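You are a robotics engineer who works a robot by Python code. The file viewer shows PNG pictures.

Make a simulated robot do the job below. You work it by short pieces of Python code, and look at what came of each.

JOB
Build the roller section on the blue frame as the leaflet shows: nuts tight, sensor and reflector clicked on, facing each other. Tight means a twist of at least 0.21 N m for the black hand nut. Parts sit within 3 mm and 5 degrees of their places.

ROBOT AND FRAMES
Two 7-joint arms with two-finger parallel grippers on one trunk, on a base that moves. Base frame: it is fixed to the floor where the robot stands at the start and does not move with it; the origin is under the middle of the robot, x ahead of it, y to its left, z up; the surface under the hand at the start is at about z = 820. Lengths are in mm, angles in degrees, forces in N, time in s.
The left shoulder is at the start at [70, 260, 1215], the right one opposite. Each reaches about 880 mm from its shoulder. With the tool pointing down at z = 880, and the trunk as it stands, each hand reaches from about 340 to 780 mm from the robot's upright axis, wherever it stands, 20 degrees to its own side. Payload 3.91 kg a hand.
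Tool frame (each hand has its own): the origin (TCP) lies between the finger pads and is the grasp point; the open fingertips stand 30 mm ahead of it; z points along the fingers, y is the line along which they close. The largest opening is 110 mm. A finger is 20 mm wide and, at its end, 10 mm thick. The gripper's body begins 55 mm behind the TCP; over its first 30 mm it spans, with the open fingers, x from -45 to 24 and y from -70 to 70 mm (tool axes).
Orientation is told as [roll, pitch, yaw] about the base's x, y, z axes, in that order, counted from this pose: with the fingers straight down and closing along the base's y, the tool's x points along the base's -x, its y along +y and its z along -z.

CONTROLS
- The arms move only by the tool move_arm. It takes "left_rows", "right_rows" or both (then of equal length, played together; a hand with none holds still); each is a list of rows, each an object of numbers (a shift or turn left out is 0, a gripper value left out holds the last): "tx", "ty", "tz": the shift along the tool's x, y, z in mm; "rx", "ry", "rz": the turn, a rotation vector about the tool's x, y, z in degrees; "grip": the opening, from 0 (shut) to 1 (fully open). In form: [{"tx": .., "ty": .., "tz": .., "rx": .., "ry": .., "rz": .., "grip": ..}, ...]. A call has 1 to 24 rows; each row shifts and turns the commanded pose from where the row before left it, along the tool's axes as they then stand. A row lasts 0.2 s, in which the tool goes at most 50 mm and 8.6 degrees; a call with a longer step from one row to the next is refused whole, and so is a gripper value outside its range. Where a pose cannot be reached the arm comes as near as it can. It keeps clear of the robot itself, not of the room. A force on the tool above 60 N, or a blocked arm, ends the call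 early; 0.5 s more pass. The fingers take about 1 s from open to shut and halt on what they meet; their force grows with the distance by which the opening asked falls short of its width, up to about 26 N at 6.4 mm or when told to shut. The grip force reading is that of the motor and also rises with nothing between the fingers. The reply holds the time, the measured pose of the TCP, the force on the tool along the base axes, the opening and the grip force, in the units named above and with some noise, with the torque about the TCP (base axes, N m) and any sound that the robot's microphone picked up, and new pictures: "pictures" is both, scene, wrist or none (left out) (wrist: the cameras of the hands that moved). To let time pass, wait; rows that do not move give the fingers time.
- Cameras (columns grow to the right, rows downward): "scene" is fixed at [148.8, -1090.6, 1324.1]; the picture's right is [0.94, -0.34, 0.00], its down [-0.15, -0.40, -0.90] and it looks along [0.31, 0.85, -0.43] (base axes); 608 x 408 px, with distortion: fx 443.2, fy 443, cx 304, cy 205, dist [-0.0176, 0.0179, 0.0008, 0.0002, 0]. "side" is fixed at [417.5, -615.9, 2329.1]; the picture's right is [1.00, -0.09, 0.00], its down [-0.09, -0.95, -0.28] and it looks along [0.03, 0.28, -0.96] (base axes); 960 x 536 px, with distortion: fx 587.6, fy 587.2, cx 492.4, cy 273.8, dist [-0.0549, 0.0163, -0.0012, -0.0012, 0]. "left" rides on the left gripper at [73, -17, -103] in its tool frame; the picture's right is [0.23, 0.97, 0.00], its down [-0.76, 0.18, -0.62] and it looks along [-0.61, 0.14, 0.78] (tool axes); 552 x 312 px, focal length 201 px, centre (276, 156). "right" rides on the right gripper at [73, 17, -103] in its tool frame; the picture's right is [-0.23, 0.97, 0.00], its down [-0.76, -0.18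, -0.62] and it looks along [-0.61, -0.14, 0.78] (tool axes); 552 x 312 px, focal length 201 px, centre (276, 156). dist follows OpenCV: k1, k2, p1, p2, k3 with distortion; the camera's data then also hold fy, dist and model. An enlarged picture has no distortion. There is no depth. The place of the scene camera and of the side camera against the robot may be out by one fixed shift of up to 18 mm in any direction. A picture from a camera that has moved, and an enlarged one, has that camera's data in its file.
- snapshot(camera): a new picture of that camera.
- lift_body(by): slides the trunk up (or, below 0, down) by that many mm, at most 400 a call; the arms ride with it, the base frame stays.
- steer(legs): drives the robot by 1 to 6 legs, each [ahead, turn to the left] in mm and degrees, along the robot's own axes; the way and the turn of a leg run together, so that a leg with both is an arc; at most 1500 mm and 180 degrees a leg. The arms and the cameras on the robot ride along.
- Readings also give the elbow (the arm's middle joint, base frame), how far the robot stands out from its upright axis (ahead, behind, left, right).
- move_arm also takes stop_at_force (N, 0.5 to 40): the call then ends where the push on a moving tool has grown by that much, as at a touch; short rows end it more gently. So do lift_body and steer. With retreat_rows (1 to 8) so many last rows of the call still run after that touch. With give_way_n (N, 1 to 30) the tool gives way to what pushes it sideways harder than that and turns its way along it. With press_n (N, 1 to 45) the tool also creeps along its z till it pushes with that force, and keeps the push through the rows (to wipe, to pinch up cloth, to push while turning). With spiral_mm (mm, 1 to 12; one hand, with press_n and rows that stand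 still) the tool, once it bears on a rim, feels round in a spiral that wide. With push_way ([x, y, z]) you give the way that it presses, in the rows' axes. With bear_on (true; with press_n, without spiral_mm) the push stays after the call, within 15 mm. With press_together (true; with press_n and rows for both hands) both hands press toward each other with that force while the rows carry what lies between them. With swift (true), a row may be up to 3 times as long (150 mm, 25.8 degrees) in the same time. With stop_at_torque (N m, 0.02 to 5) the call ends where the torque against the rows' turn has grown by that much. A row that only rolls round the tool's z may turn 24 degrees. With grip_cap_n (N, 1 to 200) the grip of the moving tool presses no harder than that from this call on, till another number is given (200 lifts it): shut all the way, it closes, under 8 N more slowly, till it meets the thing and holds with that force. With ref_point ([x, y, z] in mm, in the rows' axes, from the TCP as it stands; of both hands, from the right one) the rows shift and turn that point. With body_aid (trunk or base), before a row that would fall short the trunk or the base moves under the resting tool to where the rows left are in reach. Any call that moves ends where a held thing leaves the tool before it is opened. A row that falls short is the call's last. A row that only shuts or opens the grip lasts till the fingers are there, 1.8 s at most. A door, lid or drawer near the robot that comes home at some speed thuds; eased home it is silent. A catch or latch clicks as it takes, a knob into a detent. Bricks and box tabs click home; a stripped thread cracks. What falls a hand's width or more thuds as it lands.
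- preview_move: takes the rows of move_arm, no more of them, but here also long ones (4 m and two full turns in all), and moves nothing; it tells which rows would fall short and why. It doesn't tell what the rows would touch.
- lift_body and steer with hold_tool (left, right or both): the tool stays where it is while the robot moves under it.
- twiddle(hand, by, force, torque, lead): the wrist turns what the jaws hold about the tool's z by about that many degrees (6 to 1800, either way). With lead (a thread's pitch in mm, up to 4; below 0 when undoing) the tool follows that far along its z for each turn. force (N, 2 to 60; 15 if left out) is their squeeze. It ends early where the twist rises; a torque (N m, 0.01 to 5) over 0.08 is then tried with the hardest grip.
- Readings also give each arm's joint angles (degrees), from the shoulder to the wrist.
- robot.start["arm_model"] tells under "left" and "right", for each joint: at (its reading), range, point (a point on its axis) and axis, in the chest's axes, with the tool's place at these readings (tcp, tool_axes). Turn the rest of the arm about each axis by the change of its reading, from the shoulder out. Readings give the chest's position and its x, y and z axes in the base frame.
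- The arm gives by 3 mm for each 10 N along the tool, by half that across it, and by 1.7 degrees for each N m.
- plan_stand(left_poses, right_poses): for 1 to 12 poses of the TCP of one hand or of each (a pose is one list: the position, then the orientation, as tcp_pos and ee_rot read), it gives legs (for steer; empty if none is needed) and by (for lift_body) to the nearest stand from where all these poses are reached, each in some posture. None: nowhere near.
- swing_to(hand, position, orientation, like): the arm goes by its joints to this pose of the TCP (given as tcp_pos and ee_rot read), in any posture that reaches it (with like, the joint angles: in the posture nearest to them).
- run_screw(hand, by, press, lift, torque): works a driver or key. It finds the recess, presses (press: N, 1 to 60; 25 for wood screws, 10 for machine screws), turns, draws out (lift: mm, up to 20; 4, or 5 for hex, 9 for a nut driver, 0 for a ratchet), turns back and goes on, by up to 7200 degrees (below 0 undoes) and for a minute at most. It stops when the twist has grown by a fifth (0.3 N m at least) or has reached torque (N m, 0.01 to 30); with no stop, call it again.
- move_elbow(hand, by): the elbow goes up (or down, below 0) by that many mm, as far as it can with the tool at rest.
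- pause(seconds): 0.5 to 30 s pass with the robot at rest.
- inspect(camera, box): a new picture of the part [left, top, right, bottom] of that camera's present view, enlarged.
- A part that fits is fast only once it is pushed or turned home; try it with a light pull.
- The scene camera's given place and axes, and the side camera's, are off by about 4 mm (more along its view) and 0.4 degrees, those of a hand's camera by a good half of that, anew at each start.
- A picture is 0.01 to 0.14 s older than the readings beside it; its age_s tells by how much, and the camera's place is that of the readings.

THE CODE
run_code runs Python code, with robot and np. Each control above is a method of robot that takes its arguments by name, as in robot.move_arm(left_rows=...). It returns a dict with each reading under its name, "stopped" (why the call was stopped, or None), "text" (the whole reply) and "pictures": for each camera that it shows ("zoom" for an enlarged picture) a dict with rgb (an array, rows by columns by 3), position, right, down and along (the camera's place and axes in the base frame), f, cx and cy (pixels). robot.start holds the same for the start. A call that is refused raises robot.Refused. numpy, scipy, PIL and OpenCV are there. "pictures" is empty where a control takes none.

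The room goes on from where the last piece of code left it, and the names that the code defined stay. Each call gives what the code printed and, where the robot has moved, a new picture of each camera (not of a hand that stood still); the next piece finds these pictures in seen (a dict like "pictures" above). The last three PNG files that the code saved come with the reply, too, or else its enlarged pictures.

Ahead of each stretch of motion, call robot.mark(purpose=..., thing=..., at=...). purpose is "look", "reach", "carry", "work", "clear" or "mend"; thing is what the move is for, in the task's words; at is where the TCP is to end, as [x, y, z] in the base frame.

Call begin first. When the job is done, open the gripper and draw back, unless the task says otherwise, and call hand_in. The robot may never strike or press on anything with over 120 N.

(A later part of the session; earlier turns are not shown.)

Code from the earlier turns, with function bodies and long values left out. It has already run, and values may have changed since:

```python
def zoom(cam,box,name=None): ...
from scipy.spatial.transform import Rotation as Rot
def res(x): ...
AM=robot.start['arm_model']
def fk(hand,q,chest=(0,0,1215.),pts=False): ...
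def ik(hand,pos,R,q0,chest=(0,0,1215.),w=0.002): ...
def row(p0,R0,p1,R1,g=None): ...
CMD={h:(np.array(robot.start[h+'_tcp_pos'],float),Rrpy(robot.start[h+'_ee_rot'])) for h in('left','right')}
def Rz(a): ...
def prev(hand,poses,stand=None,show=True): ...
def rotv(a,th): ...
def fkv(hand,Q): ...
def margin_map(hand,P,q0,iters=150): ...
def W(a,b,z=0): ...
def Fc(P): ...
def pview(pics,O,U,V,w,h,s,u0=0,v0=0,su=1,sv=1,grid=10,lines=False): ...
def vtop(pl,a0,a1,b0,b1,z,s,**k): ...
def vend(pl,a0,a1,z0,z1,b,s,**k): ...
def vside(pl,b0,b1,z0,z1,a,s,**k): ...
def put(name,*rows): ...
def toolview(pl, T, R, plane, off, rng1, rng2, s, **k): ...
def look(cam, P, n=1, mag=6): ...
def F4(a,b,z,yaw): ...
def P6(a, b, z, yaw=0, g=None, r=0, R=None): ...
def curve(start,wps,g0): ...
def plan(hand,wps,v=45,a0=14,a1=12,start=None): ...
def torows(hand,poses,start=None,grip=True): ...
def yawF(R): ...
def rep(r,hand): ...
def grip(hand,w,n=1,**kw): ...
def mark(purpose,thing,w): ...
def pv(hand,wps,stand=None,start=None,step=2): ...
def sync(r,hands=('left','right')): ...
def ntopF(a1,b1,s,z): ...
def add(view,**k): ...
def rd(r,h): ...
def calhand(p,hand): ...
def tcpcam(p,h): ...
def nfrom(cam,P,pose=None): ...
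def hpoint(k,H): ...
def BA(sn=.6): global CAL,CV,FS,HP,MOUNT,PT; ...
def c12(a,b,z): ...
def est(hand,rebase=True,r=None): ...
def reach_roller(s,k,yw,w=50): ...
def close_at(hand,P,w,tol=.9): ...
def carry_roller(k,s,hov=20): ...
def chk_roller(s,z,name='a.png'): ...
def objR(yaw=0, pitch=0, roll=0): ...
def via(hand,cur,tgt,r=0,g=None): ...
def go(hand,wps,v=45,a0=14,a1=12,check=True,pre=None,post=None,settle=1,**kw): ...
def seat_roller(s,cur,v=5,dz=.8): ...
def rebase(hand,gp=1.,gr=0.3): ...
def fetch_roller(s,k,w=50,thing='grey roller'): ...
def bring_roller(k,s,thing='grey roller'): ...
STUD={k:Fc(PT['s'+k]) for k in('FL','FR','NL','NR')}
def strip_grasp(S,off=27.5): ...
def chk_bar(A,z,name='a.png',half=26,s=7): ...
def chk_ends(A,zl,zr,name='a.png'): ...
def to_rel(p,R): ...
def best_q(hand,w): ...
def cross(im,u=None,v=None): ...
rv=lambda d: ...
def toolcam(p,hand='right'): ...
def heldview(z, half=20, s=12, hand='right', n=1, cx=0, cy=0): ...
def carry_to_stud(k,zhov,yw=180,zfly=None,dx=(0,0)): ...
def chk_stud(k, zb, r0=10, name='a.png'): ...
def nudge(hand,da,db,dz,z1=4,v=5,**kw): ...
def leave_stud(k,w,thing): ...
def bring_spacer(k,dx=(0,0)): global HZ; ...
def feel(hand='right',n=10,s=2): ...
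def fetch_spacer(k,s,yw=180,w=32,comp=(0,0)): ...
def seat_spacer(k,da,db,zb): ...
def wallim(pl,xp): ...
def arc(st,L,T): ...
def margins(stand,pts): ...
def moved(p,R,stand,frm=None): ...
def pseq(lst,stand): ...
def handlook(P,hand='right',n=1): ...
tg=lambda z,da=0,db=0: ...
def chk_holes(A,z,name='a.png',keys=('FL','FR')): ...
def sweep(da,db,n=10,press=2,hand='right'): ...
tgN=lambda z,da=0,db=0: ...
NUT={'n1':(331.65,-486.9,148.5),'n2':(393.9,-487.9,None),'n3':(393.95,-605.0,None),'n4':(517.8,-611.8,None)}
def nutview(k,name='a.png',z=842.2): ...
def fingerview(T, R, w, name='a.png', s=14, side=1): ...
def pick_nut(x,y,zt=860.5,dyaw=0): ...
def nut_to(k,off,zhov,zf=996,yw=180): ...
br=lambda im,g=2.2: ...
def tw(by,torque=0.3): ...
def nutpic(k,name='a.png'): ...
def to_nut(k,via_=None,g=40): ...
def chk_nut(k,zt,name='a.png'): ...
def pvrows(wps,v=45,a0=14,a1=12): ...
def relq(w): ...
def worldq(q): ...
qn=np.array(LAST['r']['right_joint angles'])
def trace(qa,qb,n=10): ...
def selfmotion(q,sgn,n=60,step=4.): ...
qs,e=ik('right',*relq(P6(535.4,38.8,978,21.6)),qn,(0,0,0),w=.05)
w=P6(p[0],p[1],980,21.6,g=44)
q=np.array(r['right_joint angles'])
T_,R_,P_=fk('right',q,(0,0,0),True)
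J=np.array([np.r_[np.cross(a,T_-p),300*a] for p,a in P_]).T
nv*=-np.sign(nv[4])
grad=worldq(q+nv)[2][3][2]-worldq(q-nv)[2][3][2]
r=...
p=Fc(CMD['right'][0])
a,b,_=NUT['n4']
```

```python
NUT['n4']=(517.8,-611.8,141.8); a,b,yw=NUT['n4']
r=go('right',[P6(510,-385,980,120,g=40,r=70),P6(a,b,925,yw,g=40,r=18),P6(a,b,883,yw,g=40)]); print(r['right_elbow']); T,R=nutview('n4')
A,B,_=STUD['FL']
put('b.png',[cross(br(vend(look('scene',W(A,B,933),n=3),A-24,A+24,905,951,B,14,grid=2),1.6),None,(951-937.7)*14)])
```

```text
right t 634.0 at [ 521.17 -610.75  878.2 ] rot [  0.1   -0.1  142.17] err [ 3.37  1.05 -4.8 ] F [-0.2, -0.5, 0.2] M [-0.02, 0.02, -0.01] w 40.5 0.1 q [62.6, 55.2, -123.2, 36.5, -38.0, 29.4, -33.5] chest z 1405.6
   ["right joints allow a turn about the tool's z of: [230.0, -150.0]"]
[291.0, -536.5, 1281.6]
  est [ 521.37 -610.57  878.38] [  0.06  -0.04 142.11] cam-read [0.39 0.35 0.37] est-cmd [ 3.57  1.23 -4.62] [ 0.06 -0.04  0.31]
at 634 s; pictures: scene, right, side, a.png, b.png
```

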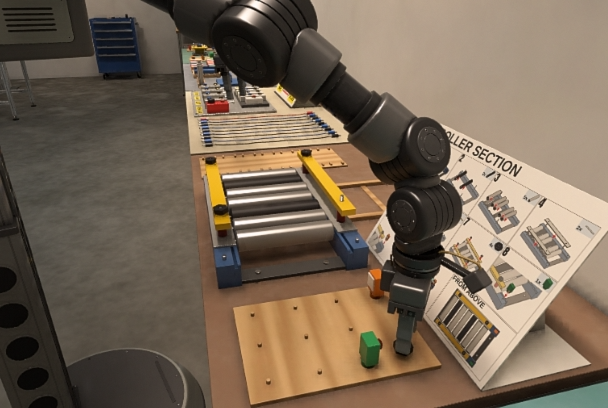

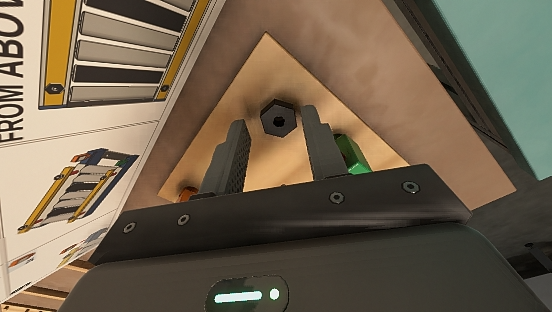

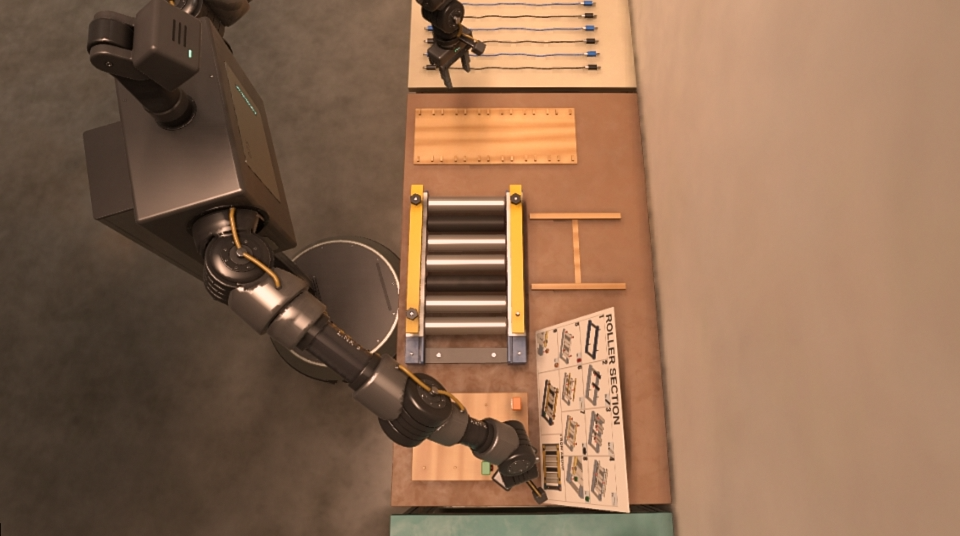

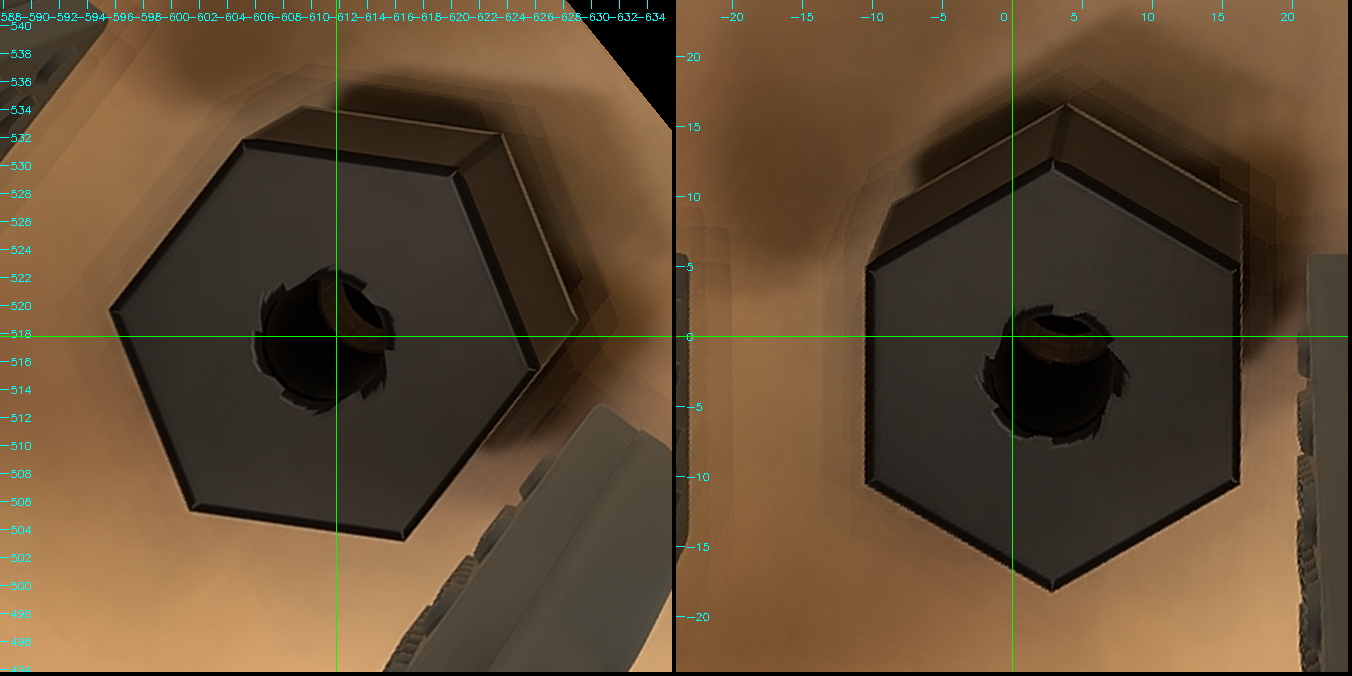

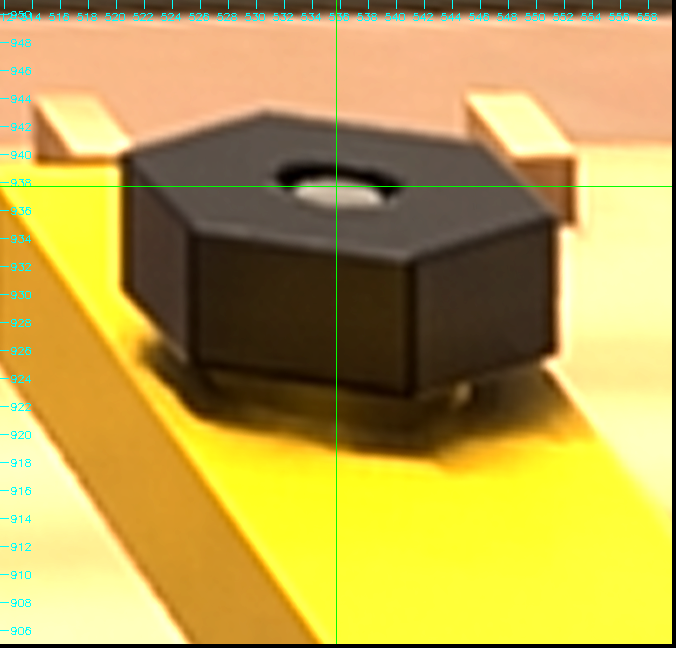

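```python
T,R=pick_nut(-2.3,2.6,zt=861.0)
```

```text
est [ 521.37 -610.57  878.38] [  0.06  -0.04 142.11] cam-read [0.39 0.35 0.37] est-cmd [ 3.57  1.23 -4.62] [ 0.06 -0.04  0.31]
right t 635.9 at [ 517.71 -613.66  862.1 ] rot [  0.1   -0.1  142.17] err [-0.24 -2.44  1.1 ] F [0.1, -0.3, 0.5] M [-0.01, 0.01, -0.02] w 28.6 25.6 q [58.8, 52.7, -123.4, 31.0, -35.4, 32.5, -32.7] chest z 1405.6
   ['left_mean force: [-0.08, 0.21, 0.0]', 'right_mean force: [0.16, -0.16, 0.15]', "right joints allow a turn about the tool's z of: [220.0, -160.0]"]
  est [ 517.96 -613.14  862.25] [  0.06  -0.09 142.07] cam-read [0.49 1.04 0.3 ] est-cmd [ 0.   -1.93  1.25] [ 0.06 -0.09  0.27]
at 636 s; pictures: scene, right, side, a.png
```

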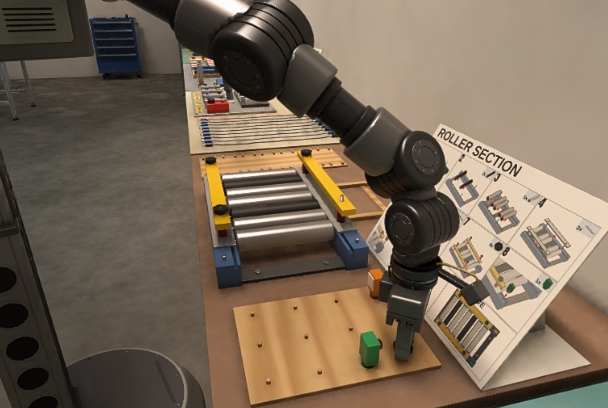

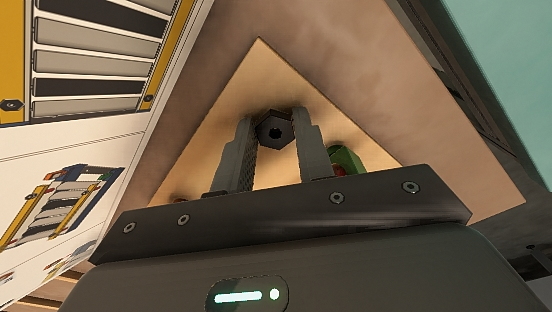

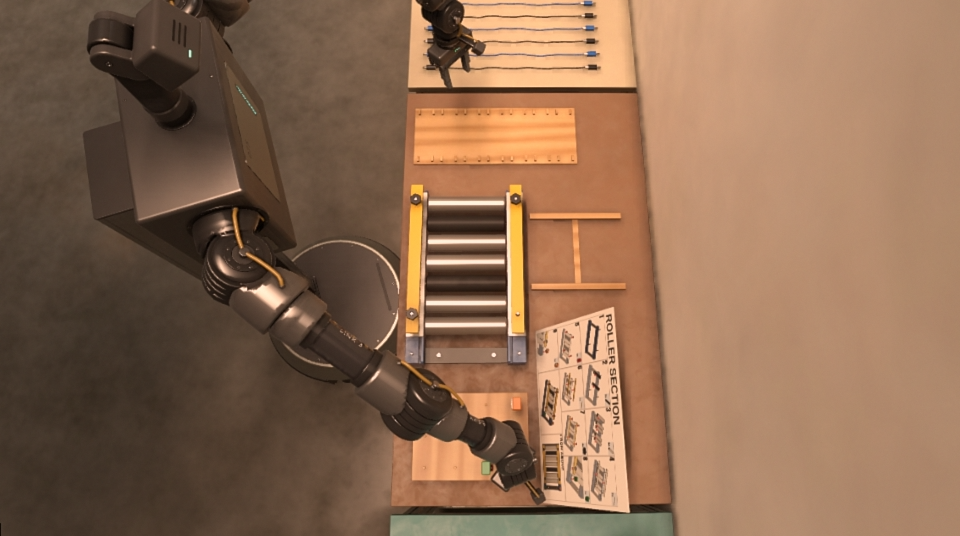

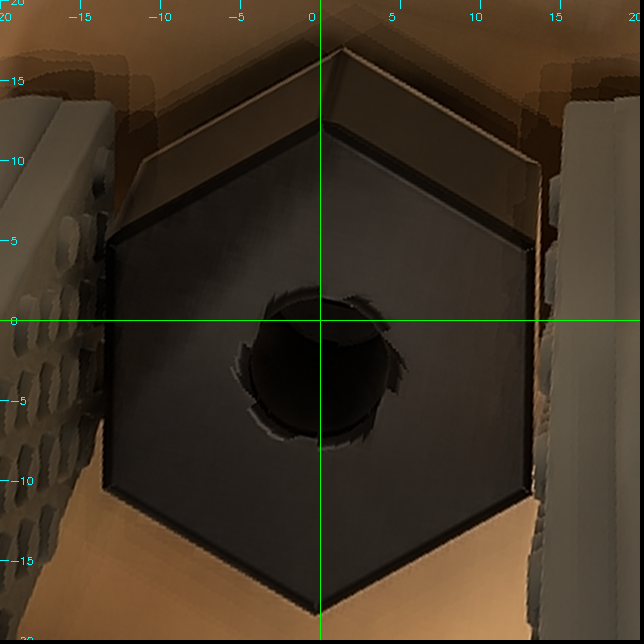

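```python
CMD['right']=(T,CMD['right'][1]); NT=T[2]-842.2
r=nut_to('FR',(-2.1,0),941.0+14+NT,zf=999); print(r['right_elbow'])
T,R=est('right',False); chk_nut('FR',T[2]-NT)
```

```text
right t 639.1 at [ 538.14 -262.16  975.3 ] rot [  -0.4     0.1  -179.83] err [0.71 0.07 0.25] F [0.1, 0.5, -0.5] M [-0.01, 0.04, -0.01] w 28.7 25.7 q [85.1, 41.4, -118.7, 82.3, -57.4, 0.6, -30.6] chest z 1407.2
   ["right joints allow a turn about the tool's z of: [210.0, -150.0]"]
[372.4, -448.8, 1365.5]
  est [ 537.4  -261.71  974.73] [  -0.43    0.08 -179.79] cam-read [-1.47  0.92 -1.14] est-cmd [-0.02  0.53 -0.32] [  -0.43    0.08 -359.79]
at 639 s; pictures: scene, right, side, a.png
```

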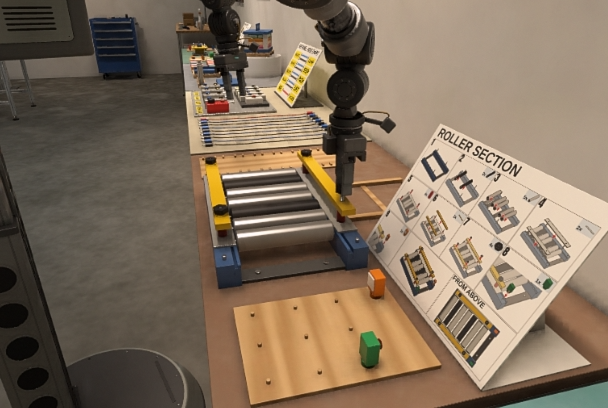

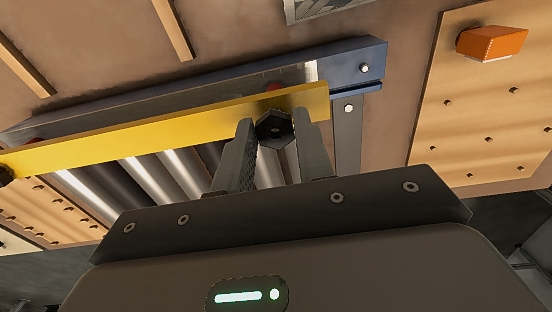

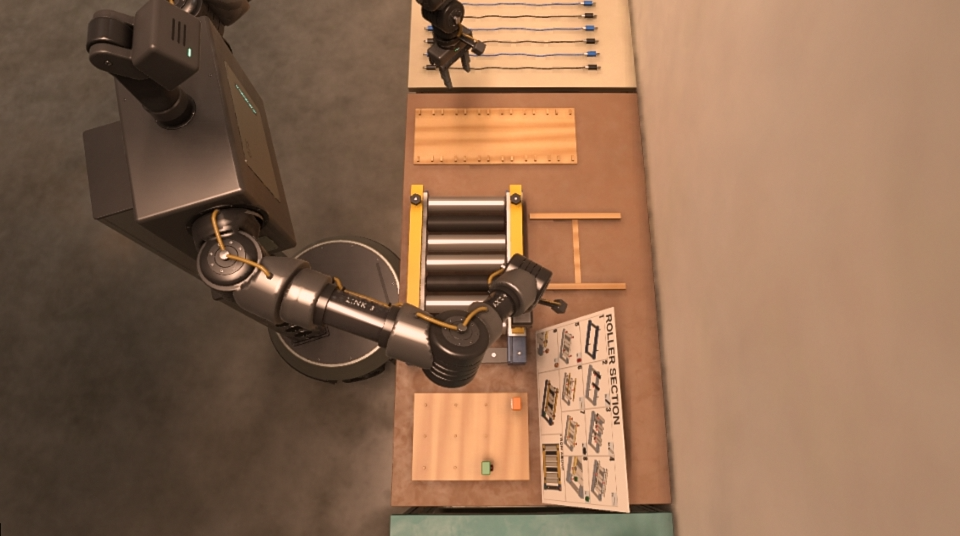

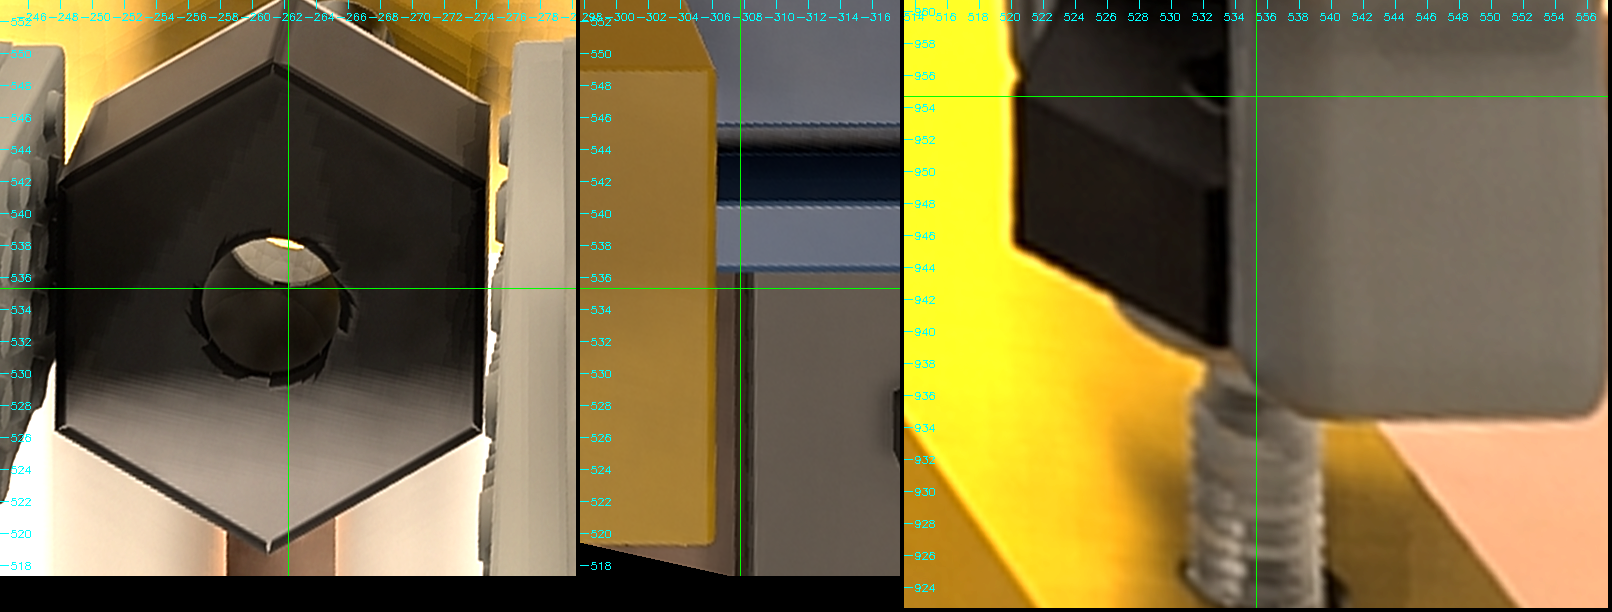

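```python
CMD['right']=(T,CMD['right'][1])
r=nudge('right',-0.2,0.3,-16.5,z1=2.5,v=2.5,stop_at_force=4)
T,R=est('right',False); chk_nut('FR',T[2]-NT); put('b.png',br(heldview(NT,20,14,n=2)))
```

```text
right t 641.1 at [ 536.56 -261.4   963.9 ] rot [   0.      0.1  -179.83] err [-0.64  0.01  5.67] F [0.2, 0.1, 0.6] M [0.04, -0.03, -0.02] w 28.2 25.9 q [83.7, 40.6, -118.9, 80.9, -56.6, 0.1, -30.9] chest z 1407.2
STOPPED stopped in row 7 (right hand): the force on the tool changed by as much as was asked; the commanded pose now lies on the row's line, as far along as the tool got
   ["right joints allow a turn about the tool's z of: [220.0, -150.0]", "stopped in row 7 (right hand): the force on the tool changed by as much as was asked; the commanded pose now lies on the row's line, as far along as the tool got"]
  est [ 537.07 -261.52  963.34] [  -0.04    0.11 -179.82] cam-read [ 1.02 -0.24 -1.12] est-cmd [ 0.51 -0.12 -0.56] [-0.04  0.01  0.01]
at 641 s; pictures: scene, right, side, a.png, b.png
```

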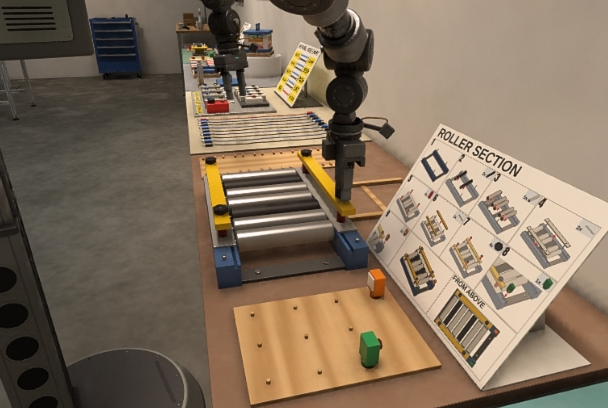

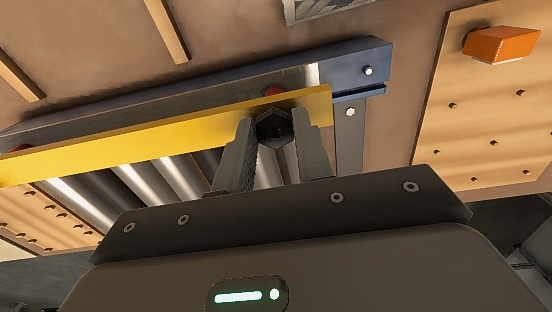

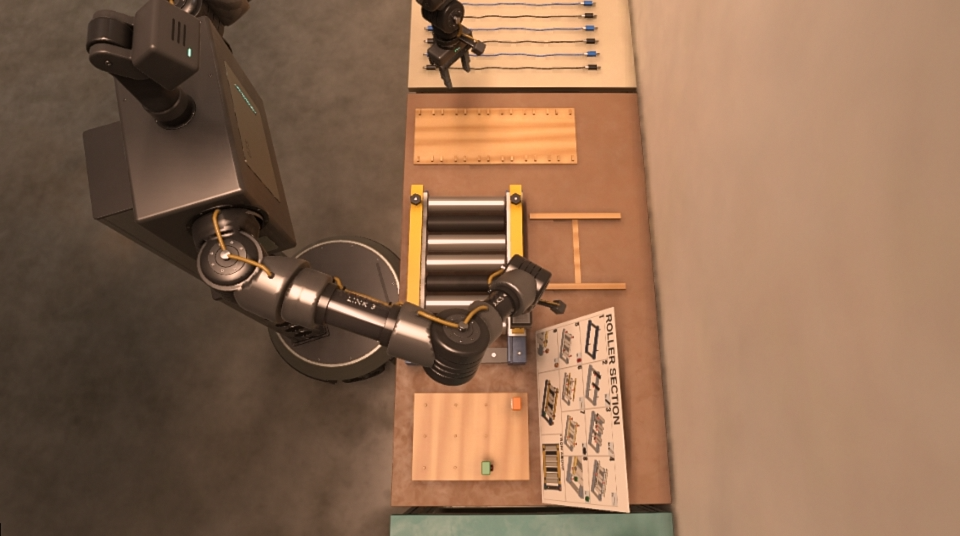

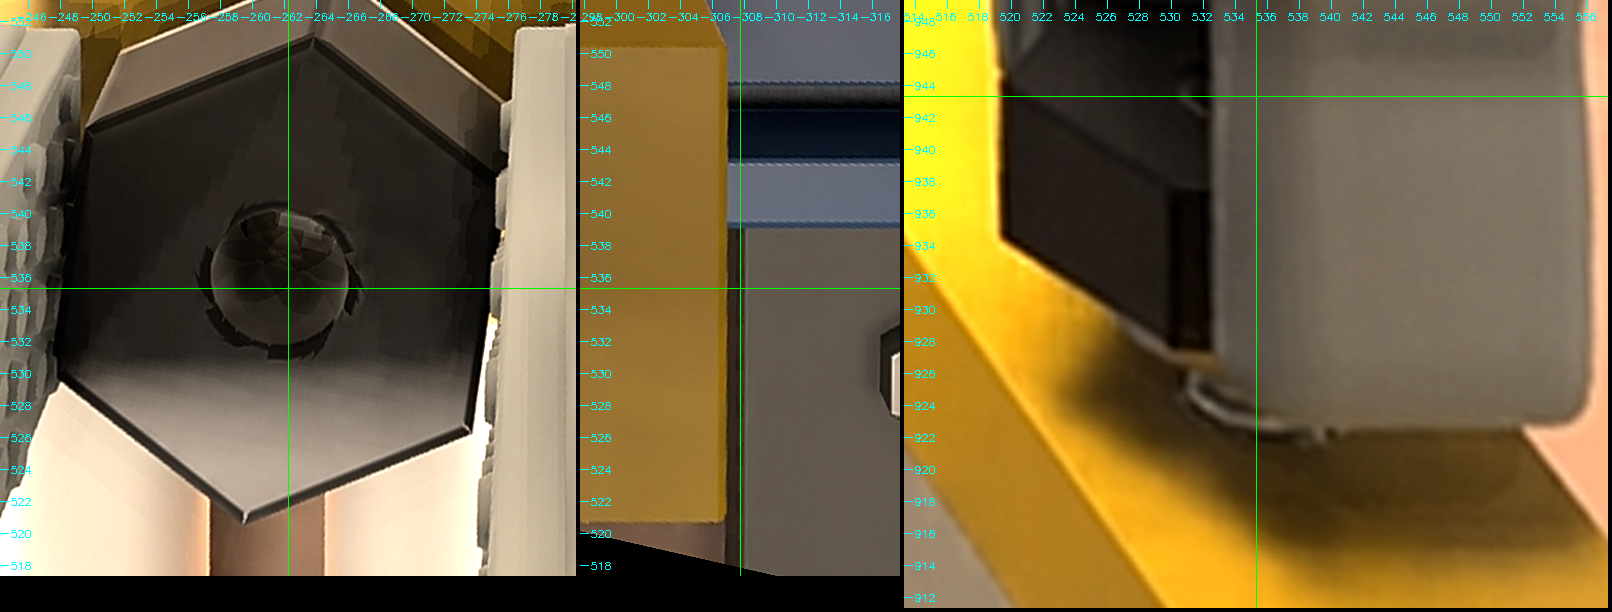

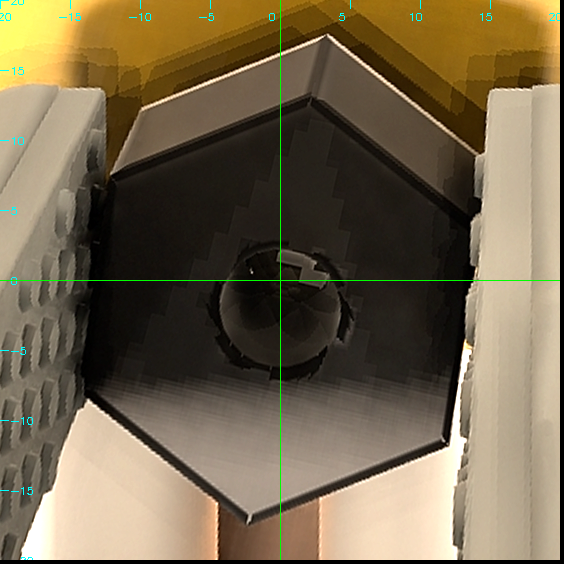

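```python
mark('work','black hand nut',P6(535.4,-262,958))
p,Rc=CMD['right']
r=go('right',[dict(p=p+W(-1.3,0,0),R=Rc,g=None,r=0)],pre=36,v=2,a0=3,a1=4,settle=1)
T,R=est('right',False); put('a.png',[br(heldview(T[2]-943.2,20,16,n=2))])
```

```text
right t 642.0 at [ 535.8  -260.66  965.2 ] rot [   0.      0.1  -179.83] err [0.53 0.74 1.3 ] F [0.3, 0.5, 0.3] M [-0.01, 0.01, 0.0] w 36.1 0.0 q [83.7, 40.7, -118.8, 81.3, -56.7, -0.1, -30.7] chest z 1407.2
   ["right joints allow a turn about the tool's z of: [210.0, -150.0]"]
  est [ 535.34 -260.5   964.36] [   0.01    0.12 -179.83] cam-read [-0.91  0.33 -1.68] est-cmd [0.08 0.9  0.46] [ 0.01  0.02 -0.  ]
at 642 s; pictures: scene, right, side, a.png
```

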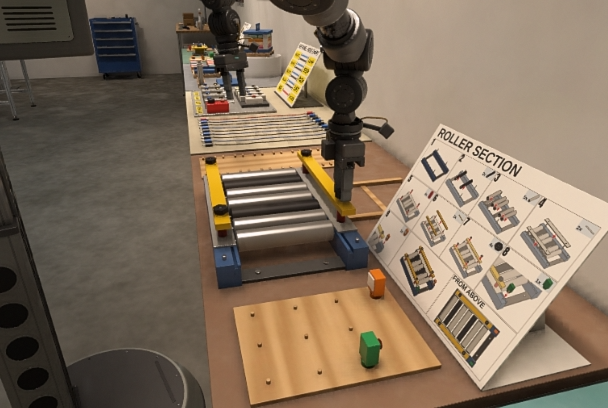

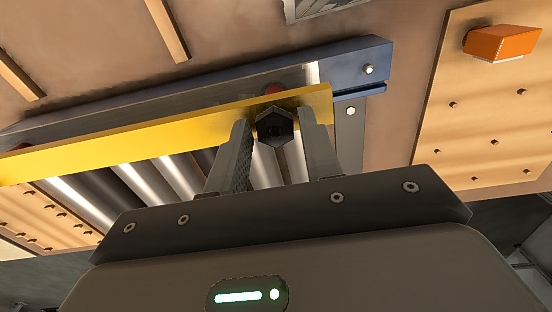

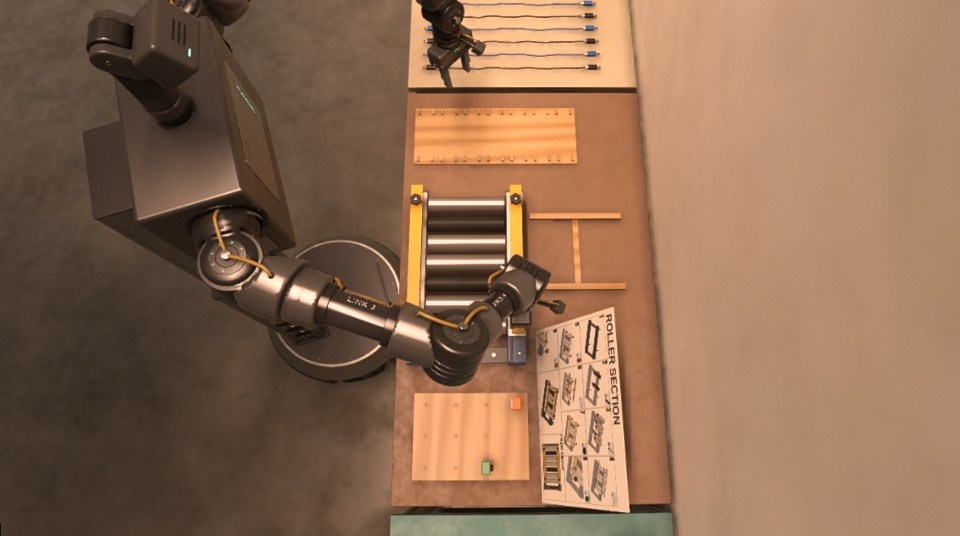

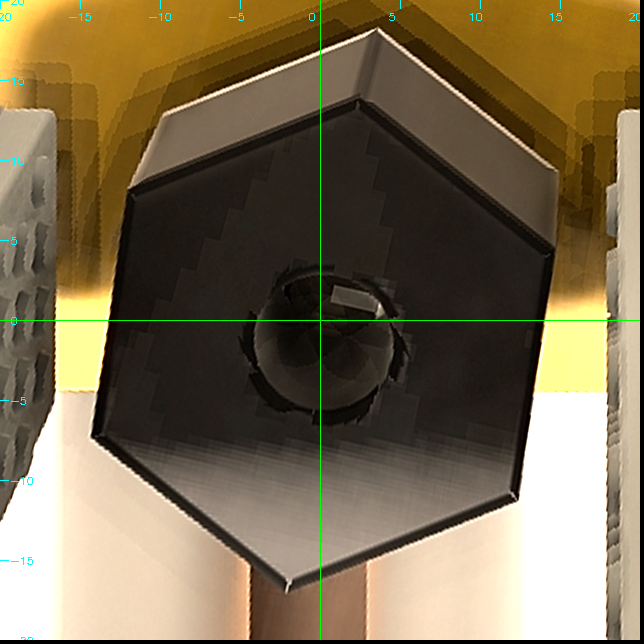

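```python
r=tw(1800); nutpic('FR')
```

```text
right t 707.5 at [ 534.29 -260.69  960.2 ] rot [ -0.5    0.5  -31.63] err [-0.97  0.71 -3.7 ] F [-0.1, 1.2, 0.3] M [0.02, -0.01, 0.02] w 43.9 0.1 q [59.3, 41.3, -68.5, 72.7, -83.6, -21.2, 165.3] chest z 1406.4
   ['left_mean force: [0.01, 0.14, 0.06]', 'right_mean force: [-0.16, 0.21, 0.03]', 'fingers rolled: 872.0', 'strokes: 9']
[340.3, -458.3, 1261.6]
  est [ 534.62 -260.11  960.38] [ -0.52   0.49 -31.61] cam-read [0.65 1.16 0.36] est-cmd [0.33 0.58 0.18] [-0.02 -0.01  0.02]
at 708 s; pictures: scene, right, side, a.png
```

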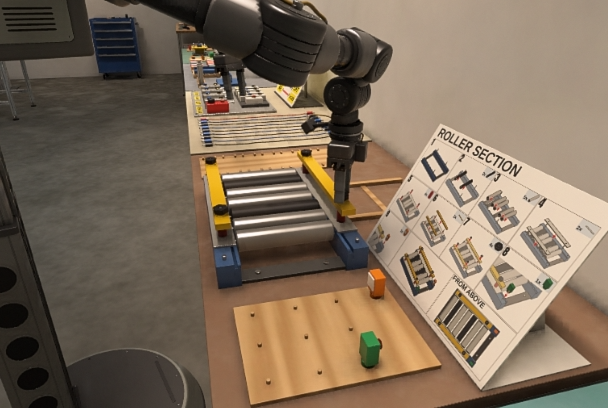

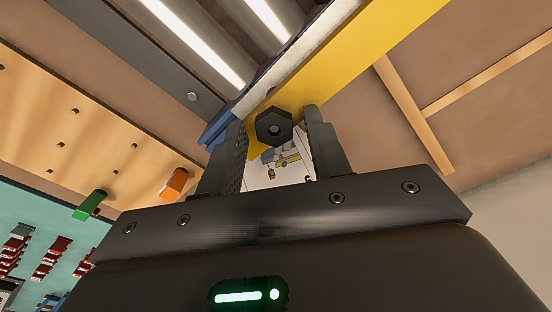

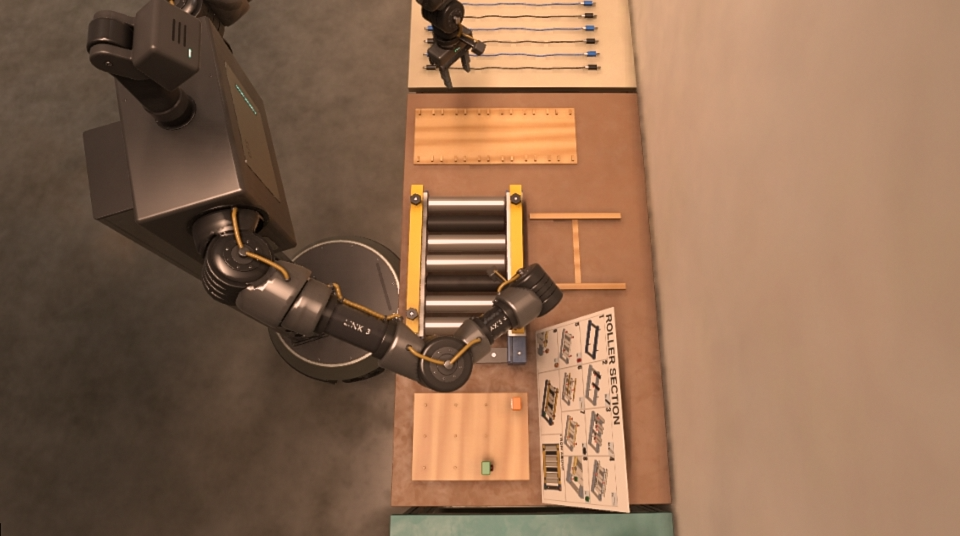

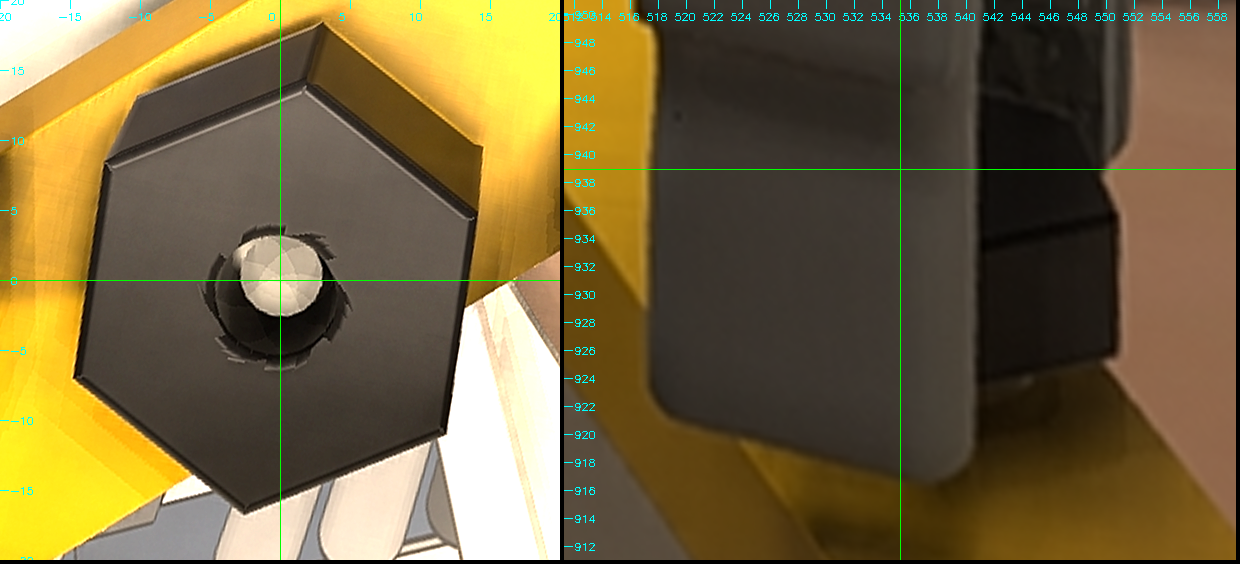

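```python
r=tw(900); nutpic('FR')
```

```text
right t 773.1 at [ 534.41 -260.88  957.6 ] rot [ -0.6    0.3  -32.83] err [ 0.12 -0.19 -2.6 ] F [0.1, -0.2, 0.7] M [-0.03, 0.0, 0.01] w 45.6 0.0 q [58.3, 41.0, -67.3, 72.1, -83.6, -22.1, 165.7] chest z 1407.3
   ['left_mean force: [0.07, -0.15, -0.08]', 'right_mean force: [-0.2, 0.21, 0.04]', 'fingers rolled: 457.0', 'strokes: 9']
[340.7, -456.6, 1258.3]
  est [ 534.17 -260.5   957.78] [ -0.56   0.35 -32.9 ] cam-read [-0.49  0.77  0.36] est-cmd [-0.24  0.39  0.18] [ 0.04  0.05 -0.07]
at 773 s; pictures: scene, side, a.png
```

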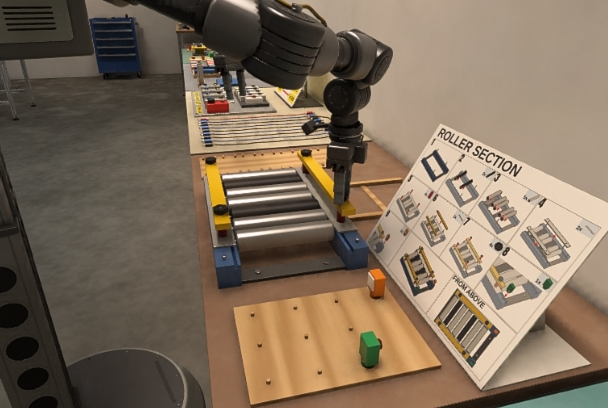

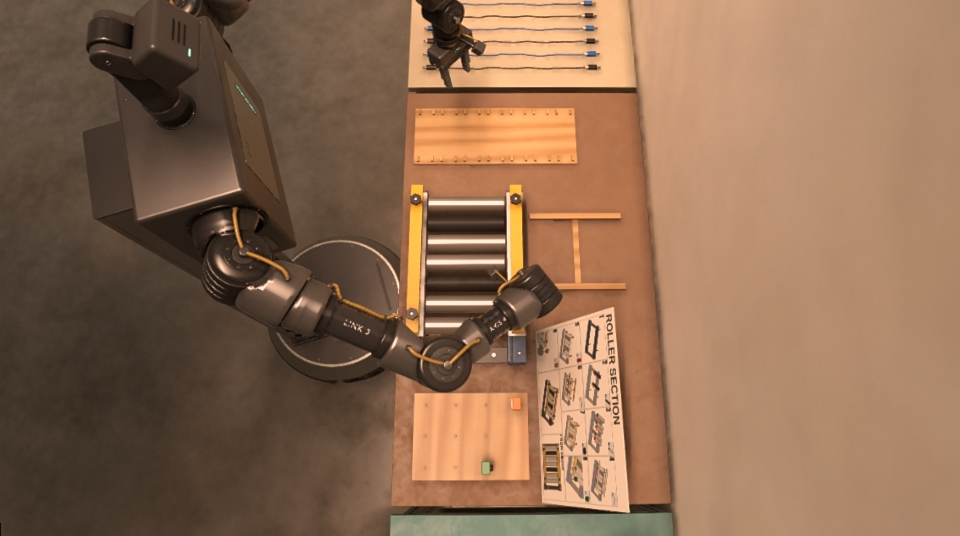

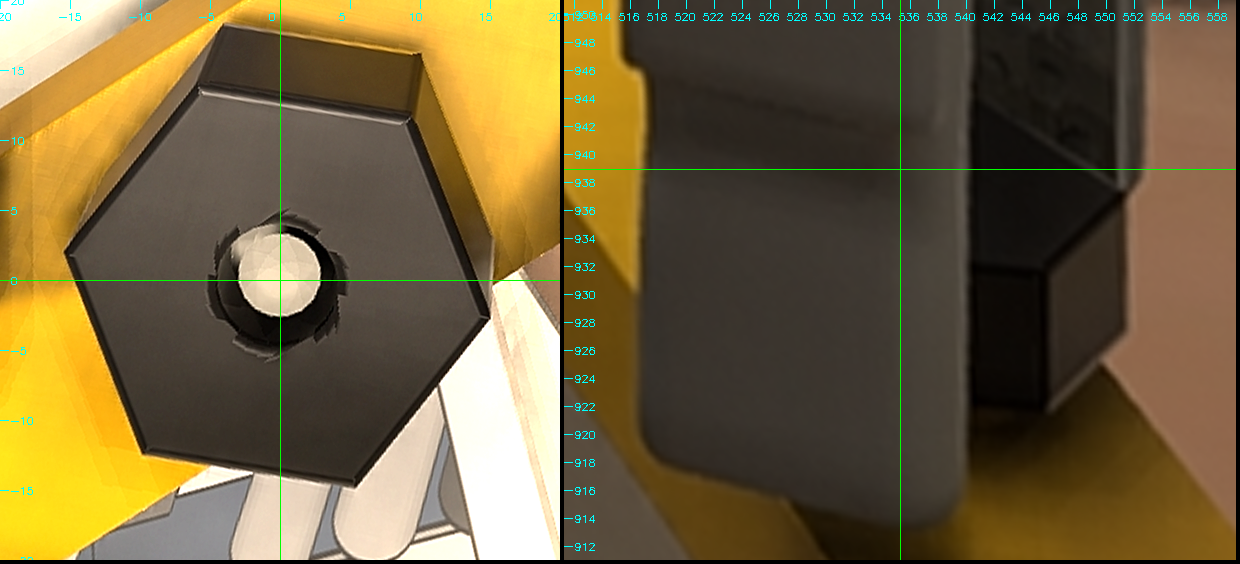

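```python
print(r['text'].split('\n')[-3:])
for n in(3,5,7,9):
    print(n,robot.preview_move(right_rows=[dict(rz=-22.)]*n)['text'][:200])
```

```text
['chest axes: [[0.9754, 0.2206, -0.0003], [-0.2206, 0.9754, 0.0001], [0.0003, 0.0, 1.0]]', 'fingers rolled: 457.0', 'strokes: 9']
3 every row is in reach
5 every row is in reach
7 every row is in reach
9 every row is in reach
at 773 s; pictures: scene, side
```

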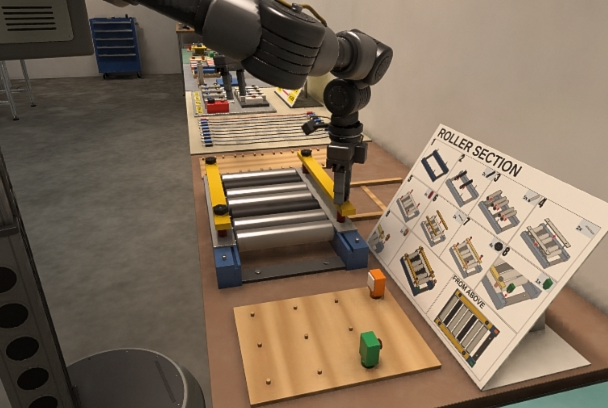

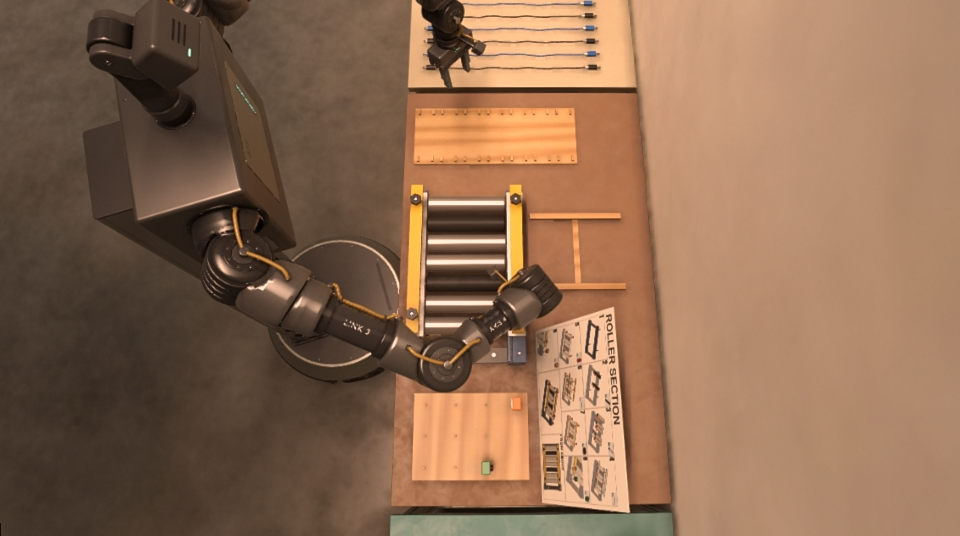

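```python
r=robot.move_arm(right_rows=[dict(rz=-x) for x in(12,22,24,24,24,24,24,22,16,9)]); rep(r,'right'); CMD['right']=rd(r,'right')
r=tw(480); nutpic('FR')
```

```text
right t 775.6 at [ 535.19 -261.72  959.8 ] rot [  0.6   -0.4  168.47] err [ 0.78 -0.84  2.2 ] F [0.8, -0.5, 0.1] M [0.01, -0.02, -0.02] w 45.6 0.0 q [82.9, 40.4, -117.8, 80.4, -57.9, 0.0, -19.5] chest z 1405.5
   ["right joints allow a turn about the tool's z of: [200.0, -160.0]"]
right t 791.0 at [ 536.18 -261.63  959.4 ] rot [ 0.5   0.4  61.17] err [ 1.    0.09 -0.4 ] F [-0.1, -0.7, -0.1] M [-0.01, 0.02, -0.01] w 45.9 0.1 q [68.8, 42.8, -88.8, 75.8, -73.7, -11.3, 77.7] chest z 1405.5
STOPPED the twist at the wrist rose to the torque asked for
   ['left_mean force: [0.21, 0.04, 0.1]', 'right_mean force: [-0.22, -0.15, -0.01]', 'fingers rolled: 138.0', 'strokes: 3']
[352.9, -459.3, 1296.0]
  est [ 535.79 -261.42  959.43] [ 0.49  0.47 61.24] cam-read [-0.78  0.41  0.07] est-cmd [-0.39  0.21  0.03] [-0.01  0.07  0.07]
at 791 s; pictures: scene, right, side, a.png
```

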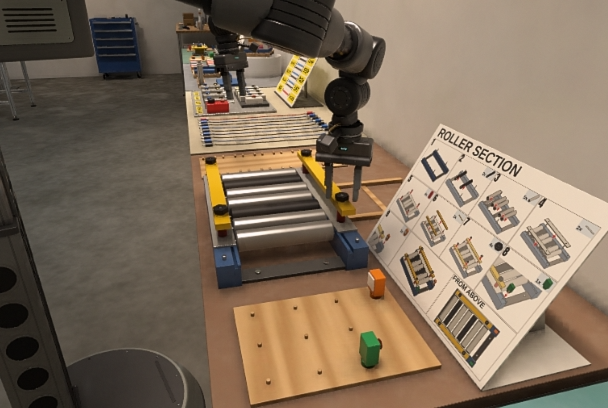

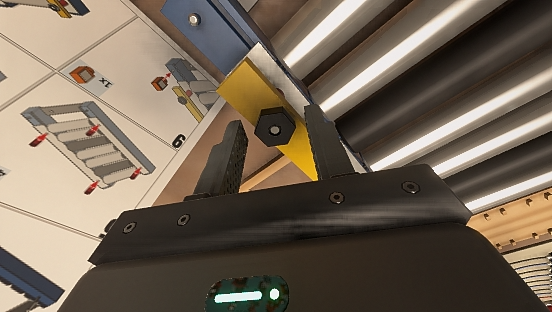

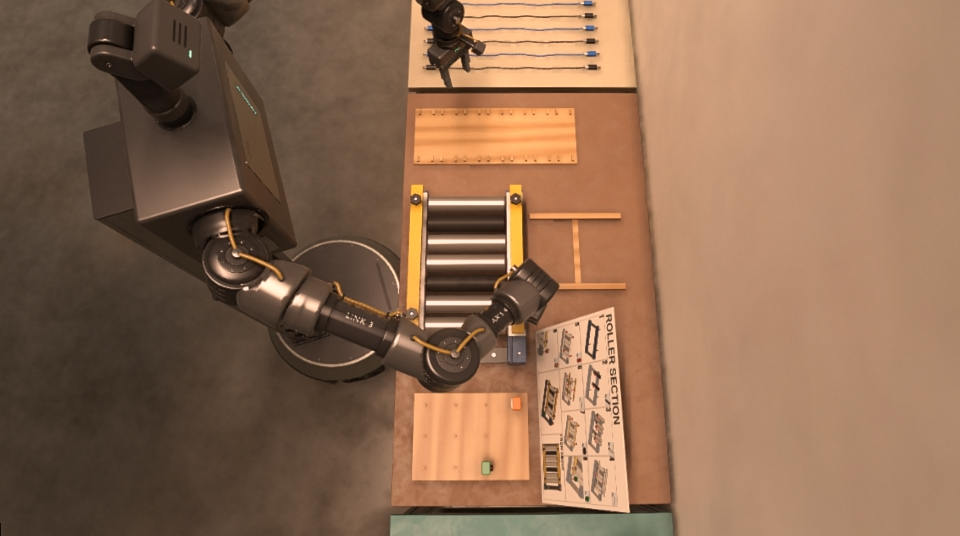

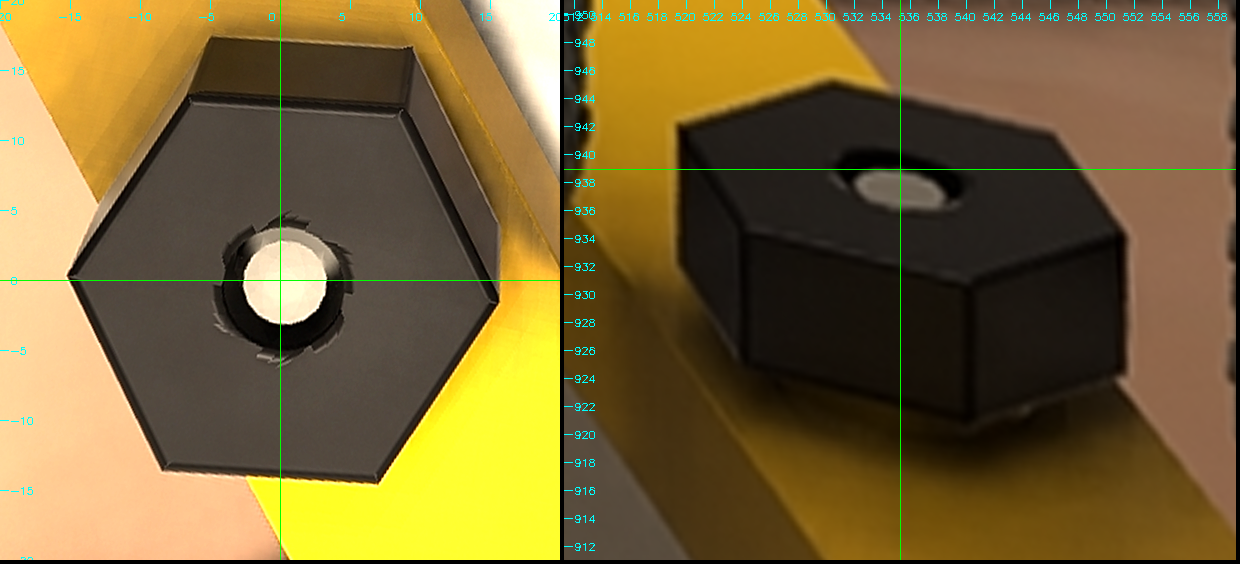

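```python
tops=[];ends=[]
for (a,b) in((457,-622),(532,-473)):
    tops.append(cross(vtop(look('side',W(a,b,860),n=3),a-26,a+26,b-26,b+26,874,9,grid=4)))
    ends.append(cross(br(vend(look('scene',W(a,b,852),n=3),a-30,a+30,815,890,b,8,grid=4),1.3),30*8,(890-874)*8))
put('a.png',tops+ends)
z1=zoom('scene',[470,235,590,316]); z2=zoom('scene',[420,270,540,351]); z3=zoom('right',[110,40,240,113])
put('b.png',[z1['rgb'],z2['rgb']],[z3['rgb']])
```

```text
at 791 s; pictures: a.png, b.png
```

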